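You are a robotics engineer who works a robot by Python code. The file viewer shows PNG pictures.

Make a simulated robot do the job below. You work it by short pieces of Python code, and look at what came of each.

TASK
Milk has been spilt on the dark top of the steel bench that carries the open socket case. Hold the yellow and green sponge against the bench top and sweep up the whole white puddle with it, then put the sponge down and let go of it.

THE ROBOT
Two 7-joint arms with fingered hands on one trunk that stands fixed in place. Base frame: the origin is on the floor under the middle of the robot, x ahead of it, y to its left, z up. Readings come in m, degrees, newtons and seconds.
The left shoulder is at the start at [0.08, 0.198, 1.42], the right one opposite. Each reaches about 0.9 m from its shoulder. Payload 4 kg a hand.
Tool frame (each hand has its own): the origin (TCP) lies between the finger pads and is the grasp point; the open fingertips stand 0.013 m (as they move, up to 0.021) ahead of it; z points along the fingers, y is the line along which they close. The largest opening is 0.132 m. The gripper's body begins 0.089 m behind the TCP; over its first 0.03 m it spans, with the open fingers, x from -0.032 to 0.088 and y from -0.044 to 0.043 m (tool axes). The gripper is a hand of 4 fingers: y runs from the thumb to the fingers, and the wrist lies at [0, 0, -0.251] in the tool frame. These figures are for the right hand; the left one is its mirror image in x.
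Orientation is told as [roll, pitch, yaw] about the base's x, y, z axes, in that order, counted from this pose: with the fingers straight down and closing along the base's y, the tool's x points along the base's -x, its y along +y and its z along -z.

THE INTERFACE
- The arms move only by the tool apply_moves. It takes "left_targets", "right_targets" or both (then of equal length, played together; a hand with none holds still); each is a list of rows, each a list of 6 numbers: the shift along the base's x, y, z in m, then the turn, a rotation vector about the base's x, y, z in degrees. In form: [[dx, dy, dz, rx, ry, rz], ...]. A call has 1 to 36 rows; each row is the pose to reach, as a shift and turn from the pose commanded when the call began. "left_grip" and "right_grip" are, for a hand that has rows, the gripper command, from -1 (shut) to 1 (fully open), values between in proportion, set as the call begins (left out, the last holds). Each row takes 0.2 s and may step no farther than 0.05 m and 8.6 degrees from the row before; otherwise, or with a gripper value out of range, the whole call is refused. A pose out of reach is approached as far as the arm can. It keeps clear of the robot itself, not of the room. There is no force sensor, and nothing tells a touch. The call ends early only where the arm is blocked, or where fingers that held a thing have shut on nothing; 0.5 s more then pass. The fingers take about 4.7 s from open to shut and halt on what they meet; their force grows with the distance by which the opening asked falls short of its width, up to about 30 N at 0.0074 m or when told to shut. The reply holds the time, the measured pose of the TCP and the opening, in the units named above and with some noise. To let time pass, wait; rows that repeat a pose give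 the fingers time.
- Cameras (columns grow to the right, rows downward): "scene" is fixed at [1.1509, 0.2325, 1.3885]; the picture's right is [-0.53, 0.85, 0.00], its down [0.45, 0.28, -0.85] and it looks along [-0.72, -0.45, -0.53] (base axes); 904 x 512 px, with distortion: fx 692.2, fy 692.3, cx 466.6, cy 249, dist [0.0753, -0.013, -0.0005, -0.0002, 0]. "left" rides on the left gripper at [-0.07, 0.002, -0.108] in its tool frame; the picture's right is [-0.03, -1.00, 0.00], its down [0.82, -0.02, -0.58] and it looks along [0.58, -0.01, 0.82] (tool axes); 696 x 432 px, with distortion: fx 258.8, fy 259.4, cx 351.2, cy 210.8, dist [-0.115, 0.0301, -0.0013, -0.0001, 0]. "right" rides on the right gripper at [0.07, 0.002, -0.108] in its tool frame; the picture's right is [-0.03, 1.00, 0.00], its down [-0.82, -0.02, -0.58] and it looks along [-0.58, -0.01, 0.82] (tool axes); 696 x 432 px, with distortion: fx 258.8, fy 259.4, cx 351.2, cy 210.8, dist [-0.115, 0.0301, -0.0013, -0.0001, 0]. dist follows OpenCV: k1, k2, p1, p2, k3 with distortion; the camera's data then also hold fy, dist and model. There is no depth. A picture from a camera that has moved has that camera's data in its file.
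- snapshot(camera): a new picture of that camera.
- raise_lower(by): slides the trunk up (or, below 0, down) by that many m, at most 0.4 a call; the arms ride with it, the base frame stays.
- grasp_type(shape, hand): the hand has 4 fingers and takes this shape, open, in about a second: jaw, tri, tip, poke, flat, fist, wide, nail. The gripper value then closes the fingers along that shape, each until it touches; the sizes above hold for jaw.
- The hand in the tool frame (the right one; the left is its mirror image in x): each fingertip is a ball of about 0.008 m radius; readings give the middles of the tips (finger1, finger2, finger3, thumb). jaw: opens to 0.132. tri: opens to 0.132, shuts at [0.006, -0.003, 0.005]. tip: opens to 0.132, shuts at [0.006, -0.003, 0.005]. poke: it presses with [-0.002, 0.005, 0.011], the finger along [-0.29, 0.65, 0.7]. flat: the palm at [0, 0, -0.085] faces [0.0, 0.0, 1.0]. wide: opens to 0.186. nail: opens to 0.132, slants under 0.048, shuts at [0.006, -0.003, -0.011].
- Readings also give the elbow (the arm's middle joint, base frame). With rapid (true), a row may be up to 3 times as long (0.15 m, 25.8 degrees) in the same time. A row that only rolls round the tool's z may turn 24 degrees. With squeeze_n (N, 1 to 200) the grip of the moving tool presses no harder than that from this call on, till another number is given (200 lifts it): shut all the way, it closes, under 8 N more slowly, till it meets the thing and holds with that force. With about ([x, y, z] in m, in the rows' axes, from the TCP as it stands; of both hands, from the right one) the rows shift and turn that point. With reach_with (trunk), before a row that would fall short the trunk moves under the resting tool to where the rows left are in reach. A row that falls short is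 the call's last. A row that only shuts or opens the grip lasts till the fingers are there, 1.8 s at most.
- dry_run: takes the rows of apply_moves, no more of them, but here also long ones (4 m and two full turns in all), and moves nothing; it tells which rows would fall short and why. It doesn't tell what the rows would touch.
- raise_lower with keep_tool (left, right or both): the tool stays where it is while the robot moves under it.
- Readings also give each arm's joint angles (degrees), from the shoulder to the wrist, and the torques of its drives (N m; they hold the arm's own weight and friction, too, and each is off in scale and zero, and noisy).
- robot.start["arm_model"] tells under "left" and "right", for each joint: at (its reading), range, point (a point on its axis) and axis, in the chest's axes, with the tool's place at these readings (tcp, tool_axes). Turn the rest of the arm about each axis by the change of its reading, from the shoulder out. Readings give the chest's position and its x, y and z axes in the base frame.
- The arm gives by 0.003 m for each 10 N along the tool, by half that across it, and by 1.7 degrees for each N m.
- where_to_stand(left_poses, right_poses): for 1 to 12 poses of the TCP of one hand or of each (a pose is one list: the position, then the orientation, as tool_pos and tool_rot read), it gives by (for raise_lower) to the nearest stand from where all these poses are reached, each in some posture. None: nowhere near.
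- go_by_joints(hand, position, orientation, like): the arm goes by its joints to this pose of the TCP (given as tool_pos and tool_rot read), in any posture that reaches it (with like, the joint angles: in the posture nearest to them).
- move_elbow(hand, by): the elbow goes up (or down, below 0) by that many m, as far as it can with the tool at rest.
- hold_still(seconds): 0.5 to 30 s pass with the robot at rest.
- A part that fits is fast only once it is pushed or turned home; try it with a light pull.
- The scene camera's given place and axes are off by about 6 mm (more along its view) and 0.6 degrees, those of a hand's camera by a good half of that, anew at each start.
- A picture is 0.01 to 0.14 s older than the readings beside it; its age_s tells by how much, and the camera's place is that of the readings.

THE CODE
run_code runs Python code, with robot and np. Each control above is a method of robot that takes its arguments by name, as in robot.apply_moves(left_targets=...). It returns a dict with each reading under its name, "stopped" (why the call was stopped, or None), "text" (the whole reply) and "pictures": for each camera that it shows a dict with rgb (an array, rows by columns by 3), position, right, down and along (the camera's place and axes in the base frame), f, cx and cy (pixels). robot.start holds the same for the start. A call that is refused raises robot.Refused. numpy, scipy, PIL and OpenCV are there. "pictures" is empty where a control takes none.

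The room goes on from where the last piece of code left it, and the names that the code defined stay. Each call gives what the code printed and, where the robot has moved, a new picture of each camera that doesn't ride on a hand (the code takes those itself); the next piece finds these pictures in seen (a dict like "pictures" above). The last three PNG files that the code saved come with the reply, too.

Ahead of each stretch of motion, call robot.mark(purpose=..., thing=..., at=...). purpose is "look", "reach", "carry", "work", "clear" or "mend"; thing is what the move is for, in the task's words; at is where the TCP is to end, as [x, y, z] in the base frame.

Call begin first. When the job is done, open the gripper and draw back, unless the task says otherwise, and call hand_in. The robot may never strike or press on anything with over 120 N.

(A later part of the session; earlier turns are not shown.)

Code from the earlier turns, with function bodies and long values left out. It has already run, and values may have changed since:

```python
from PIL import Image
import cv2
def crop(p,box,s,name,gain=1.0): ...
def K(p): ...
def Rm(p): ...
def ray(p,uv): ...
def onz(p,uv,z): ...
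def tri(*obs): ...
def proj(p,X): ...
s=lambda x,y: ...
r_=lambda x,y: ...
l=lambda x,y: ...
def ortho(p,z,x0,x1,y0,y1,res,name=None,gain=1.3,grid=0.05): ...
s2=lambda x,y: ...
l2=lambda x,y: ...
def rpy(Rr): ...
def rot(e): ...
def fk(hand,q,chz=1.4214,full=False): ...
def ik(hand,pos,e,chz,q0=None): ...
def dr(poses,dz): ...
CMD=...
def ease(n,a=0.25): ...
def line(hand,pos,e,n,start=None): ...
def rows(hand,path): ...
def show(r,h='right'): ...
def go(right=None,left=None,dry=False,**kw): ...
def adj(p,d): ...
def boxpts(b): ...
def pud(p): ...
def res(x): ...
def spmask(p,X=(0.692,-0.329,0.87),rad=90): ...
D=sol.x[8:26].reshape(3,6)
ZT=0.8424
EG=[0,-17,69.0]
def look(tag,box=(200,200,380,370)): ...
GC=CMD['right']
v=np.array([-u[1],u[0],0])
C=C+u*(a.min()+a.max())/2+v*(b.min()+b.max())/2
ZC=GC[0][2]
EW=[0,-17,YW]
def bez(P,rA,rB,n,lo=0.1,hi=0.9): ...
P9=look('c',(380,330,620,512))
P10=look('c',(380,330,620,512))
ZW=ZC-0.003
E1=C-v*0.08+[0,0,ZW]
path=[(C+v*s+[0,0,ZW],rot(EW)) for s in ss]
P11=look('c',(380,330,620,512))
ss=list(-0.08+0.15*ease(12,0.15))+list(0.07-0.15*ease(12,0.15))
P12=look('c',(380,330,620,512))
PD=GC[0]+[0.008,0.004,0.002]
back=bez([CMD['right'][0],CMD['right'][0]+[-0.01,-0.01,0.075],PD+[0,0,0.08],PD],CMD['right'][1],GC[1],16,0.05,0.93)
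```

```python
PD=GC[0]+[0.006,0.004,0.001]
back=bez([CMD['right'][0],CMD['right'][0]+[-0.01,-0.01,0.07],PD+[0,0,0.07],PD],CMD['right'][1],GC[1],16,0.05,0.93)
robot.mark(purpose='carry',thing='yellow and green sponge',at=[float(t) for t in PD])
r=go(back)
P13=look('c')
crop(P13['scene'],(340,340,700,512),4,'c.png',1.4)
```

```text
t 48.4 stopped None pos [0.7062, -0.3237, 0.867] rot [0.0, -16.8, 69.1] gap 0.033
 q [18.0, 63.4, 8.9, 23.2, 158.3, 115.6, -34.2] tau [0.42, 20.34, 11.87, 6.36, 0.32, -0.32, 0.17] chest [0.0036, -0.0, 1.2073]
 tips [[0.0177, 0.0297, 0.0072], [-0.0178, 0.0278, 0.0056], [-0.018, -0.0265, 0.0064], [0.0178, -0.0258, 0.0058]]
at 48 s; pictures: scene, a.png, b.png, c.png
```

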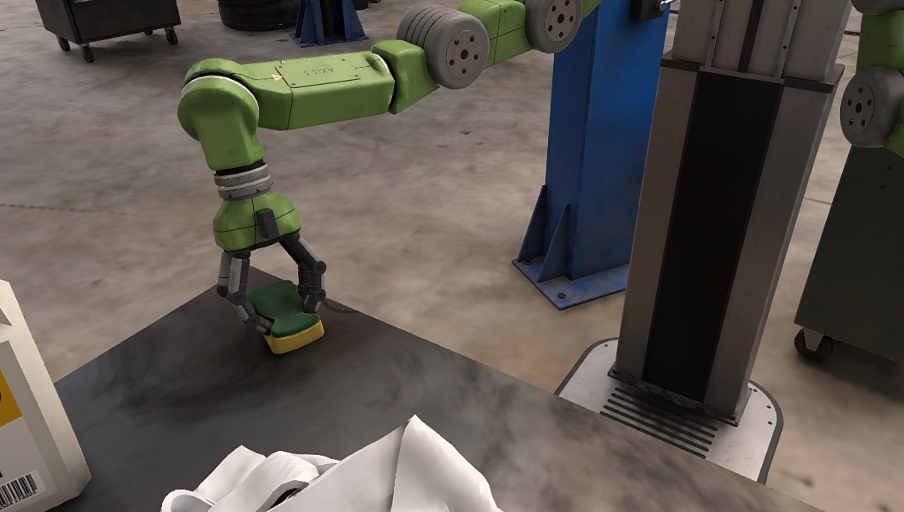

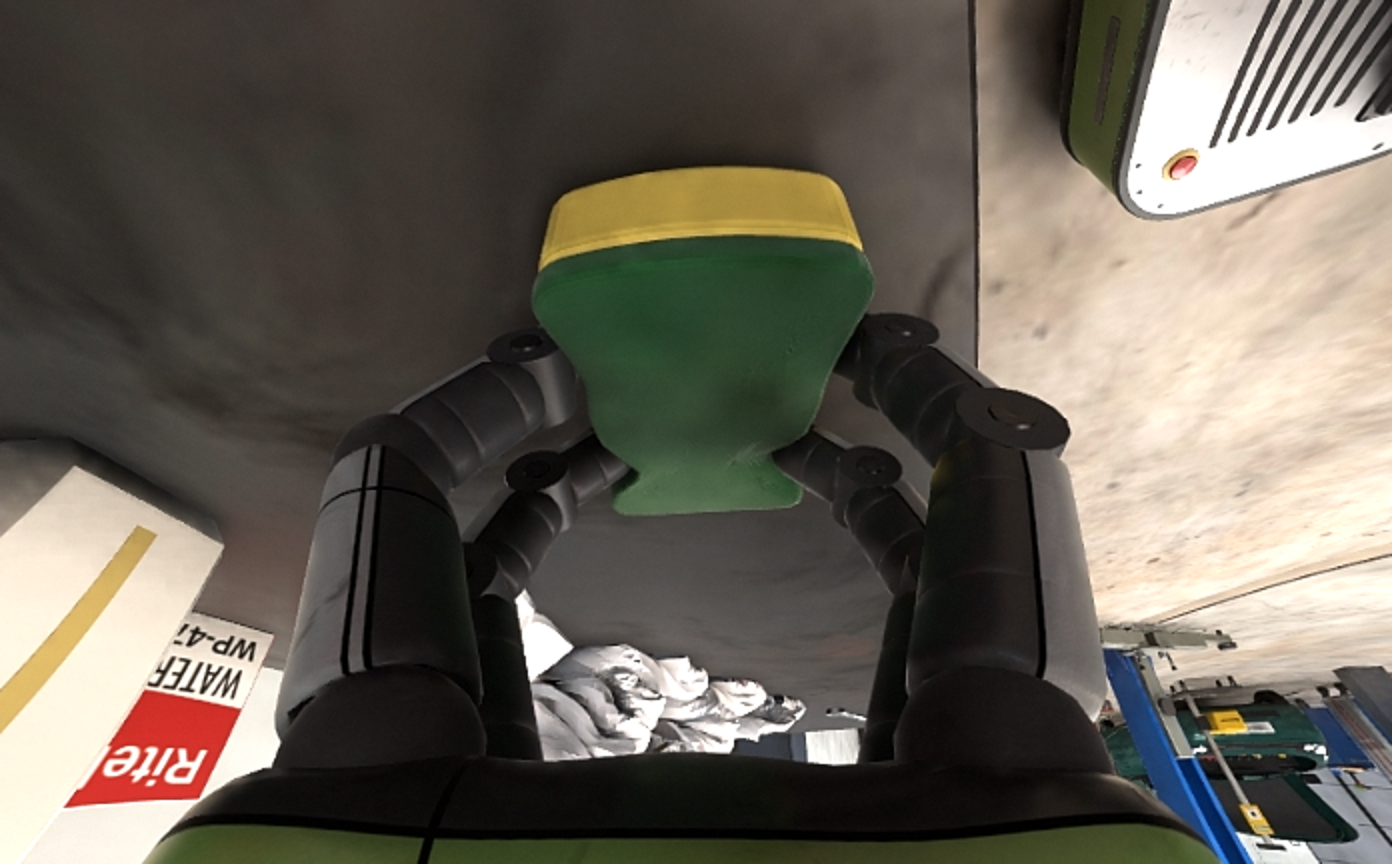

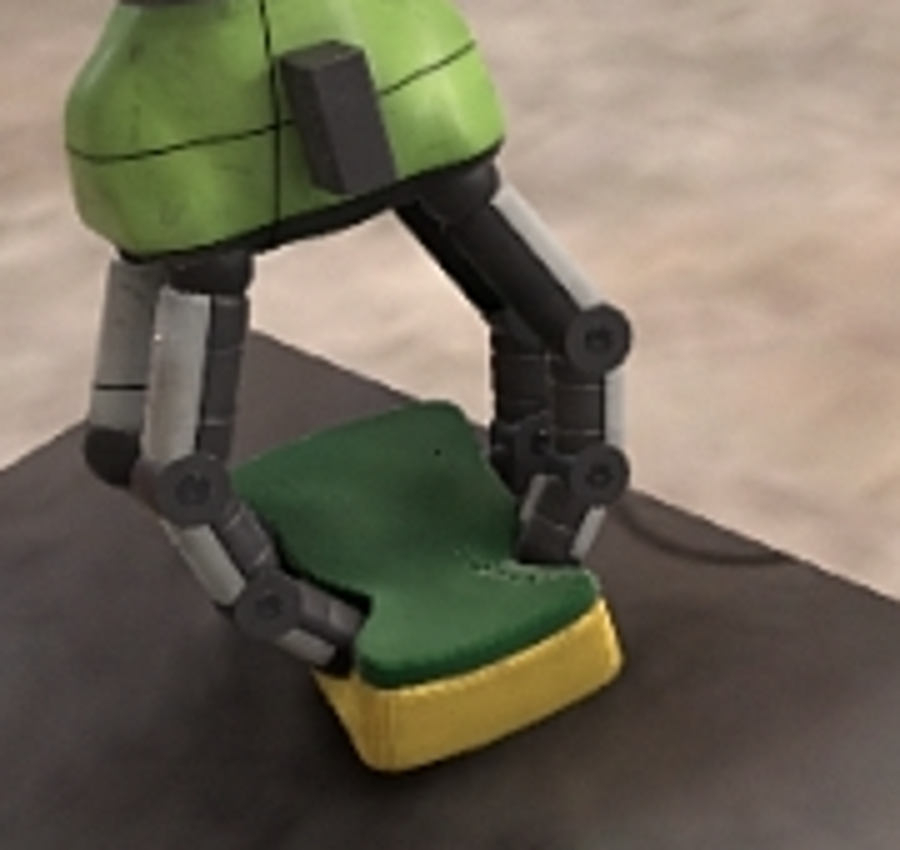

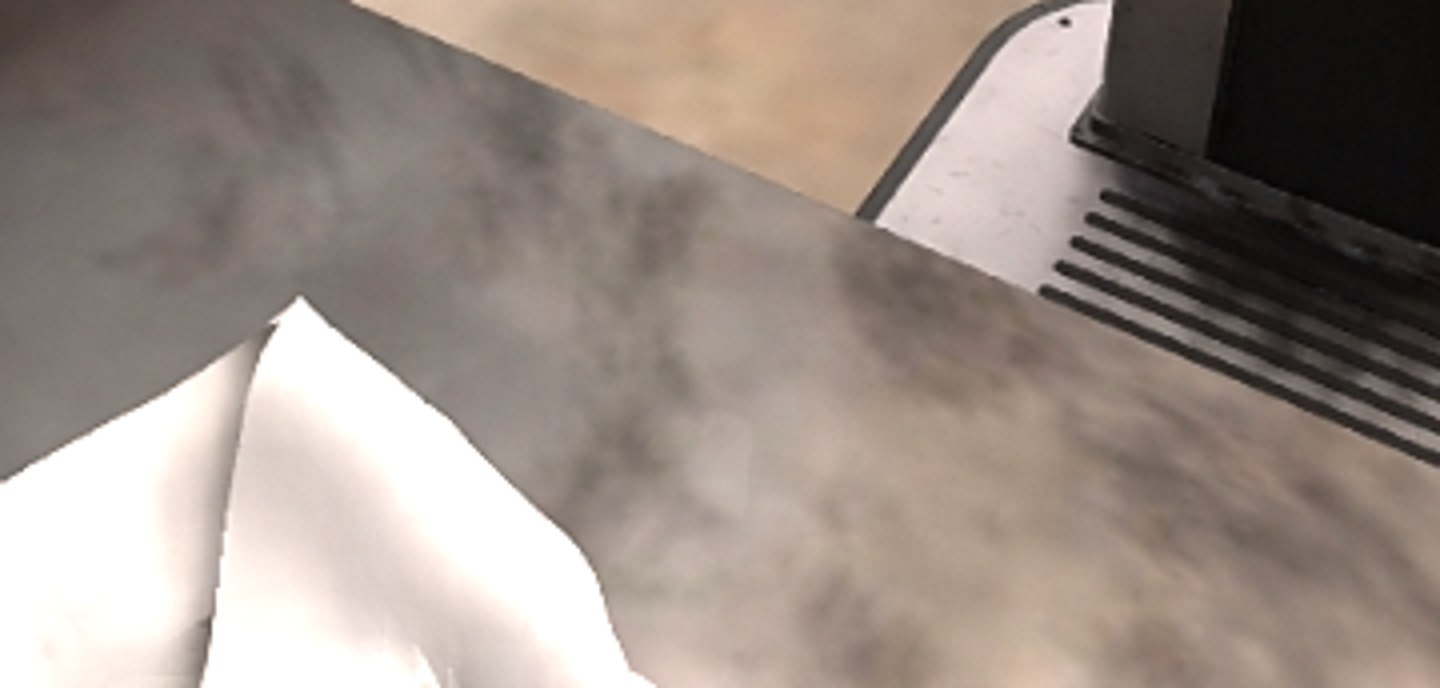

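```python
UP=PD+[-0.04,-0.015,0.15]
robot.mark(purpose='clear',thing='yellow and green sponge',at=[float(t) for t in UP])
r=go([CMD['right']],right_grip=0.6)
if r['right_finger_gap']>0.07:
    r=go(line('right',UP,EG,8),right_grip=1)
P14=look('c')
ortho(adj(P14['right'],D[1]),ZT,0.58,1.0,-0.5,0.4,0.0007,'c.png',1.5,grid=0);
```

```text
t 49.7 stopped None pos [0.7062, -0.3232, 0.8633] rot [-0.1, -16.9, 69.0] gap 0.1071
 q [18.1, 62.8, 9.2, 23.6, 158.5, 115.7, -34.2] tau [0.23, 22.49, 12.91, 7.05, 0.44, 0.02, 0.11] chest [0.0044, -0.0, 1.2068]
 tips [[0.018, 0.0609, 0.0056], [-0.0179, 0.0611, 0.0054], [-0.018, -0.0609, 0.0063], [0.0179, -0.0611, 0.0046]]
t 51.7 stopped None pos [0.6663, -0.339, 1.015] rot [0.0, -17.0, 69.1] gap 0.1319
 q [20.7, 55.3, 40.4, 18.6, 138.0, 148.5, -52.8] tau [-0.3, 20.93, 12.66, 7.14, 0.51, -0.09, 0.17] chest [0.0039, -0.0001, 1.2068]
 tips [[0.0178, 0.074, 0.0054], [-0.0182, 0.0745, 0.0052], [-0.0184, -0.0738, 0.0061], [0.0172, -0.0737, 0.0051]]
at 52 s; pictures: scene, a.png, b.png, c.png
```

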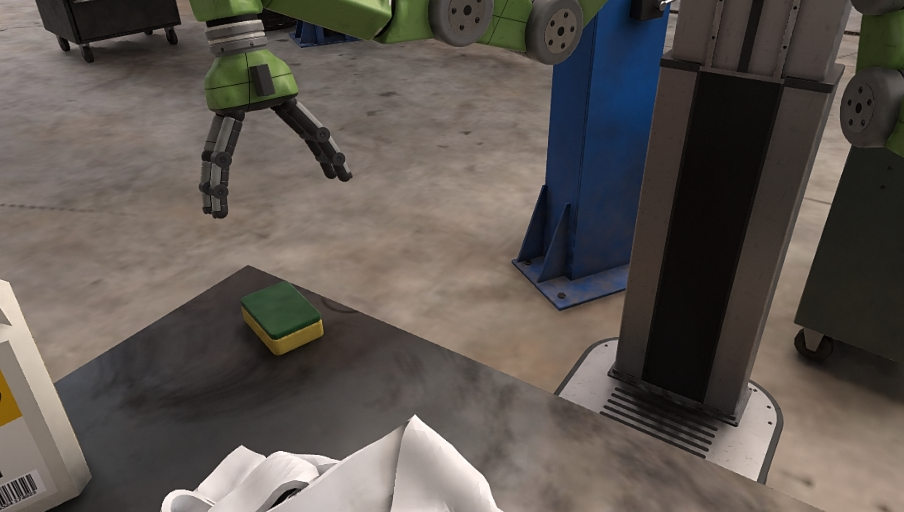

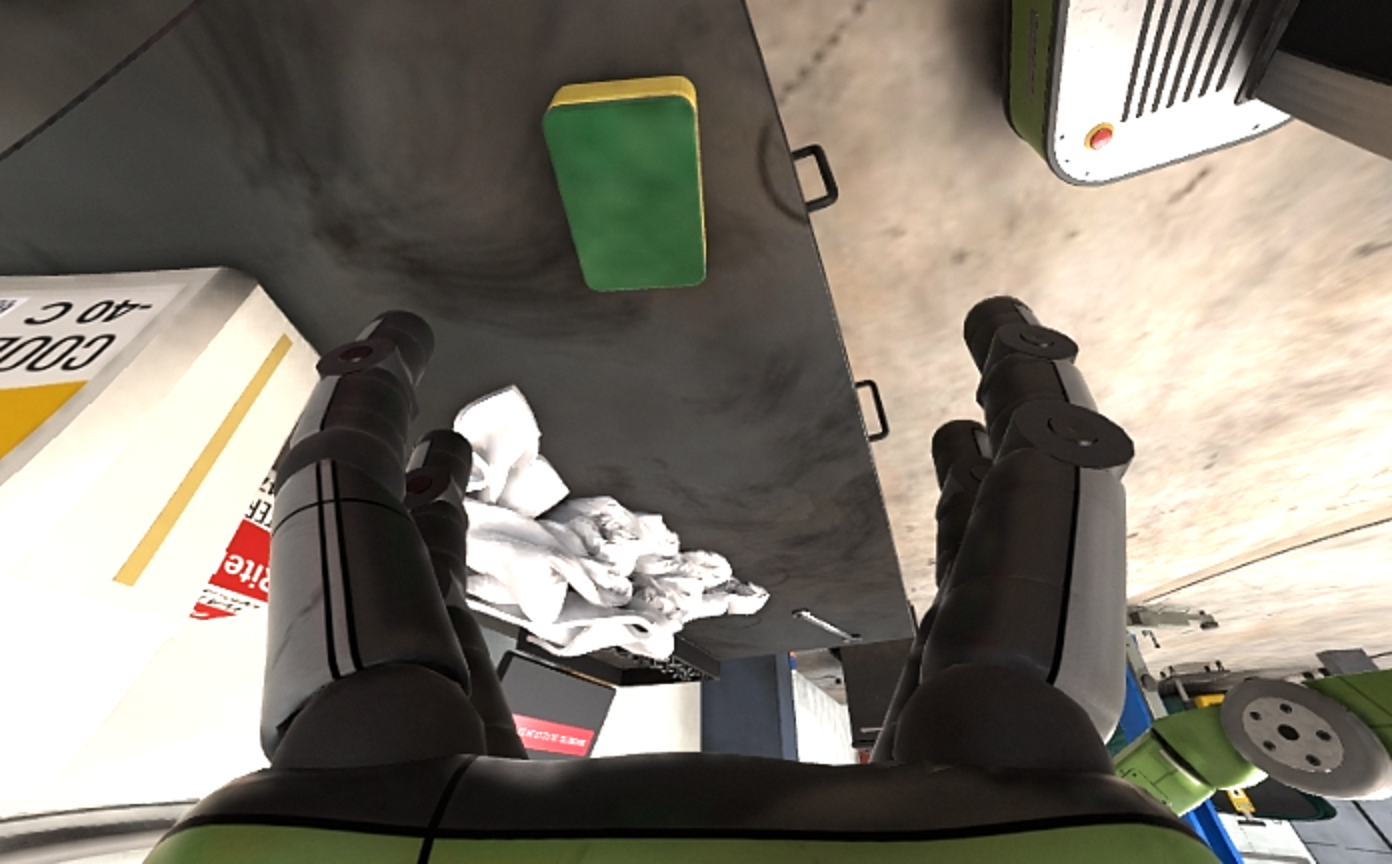

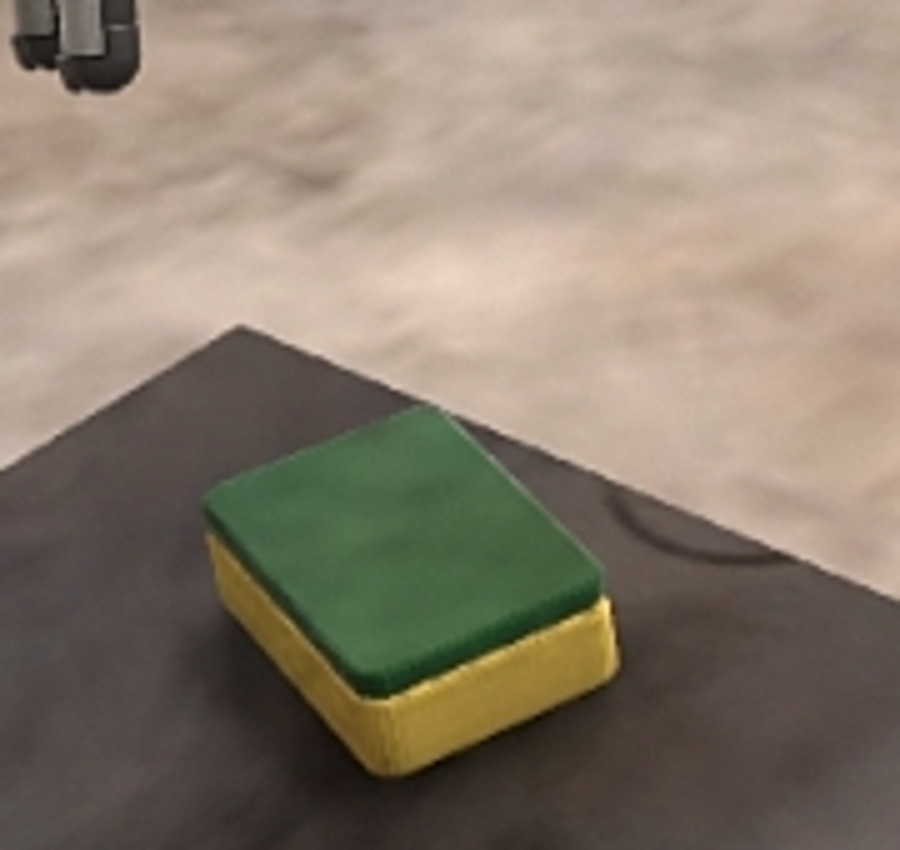

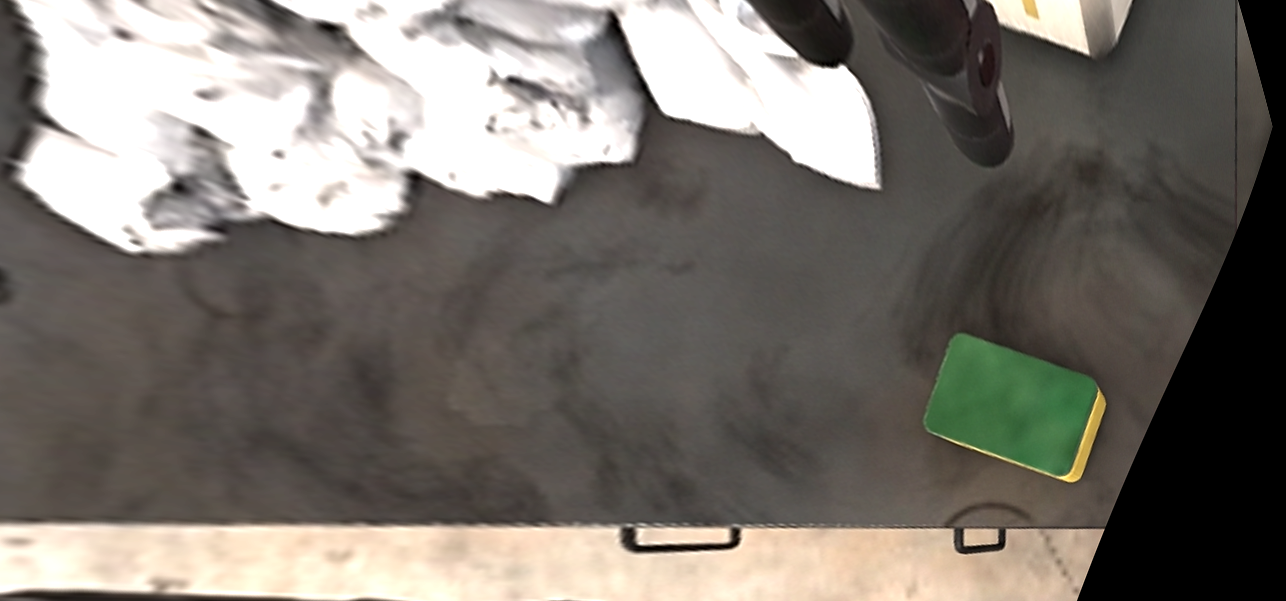

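Request:
hand_in()

```text
Handed in.
```

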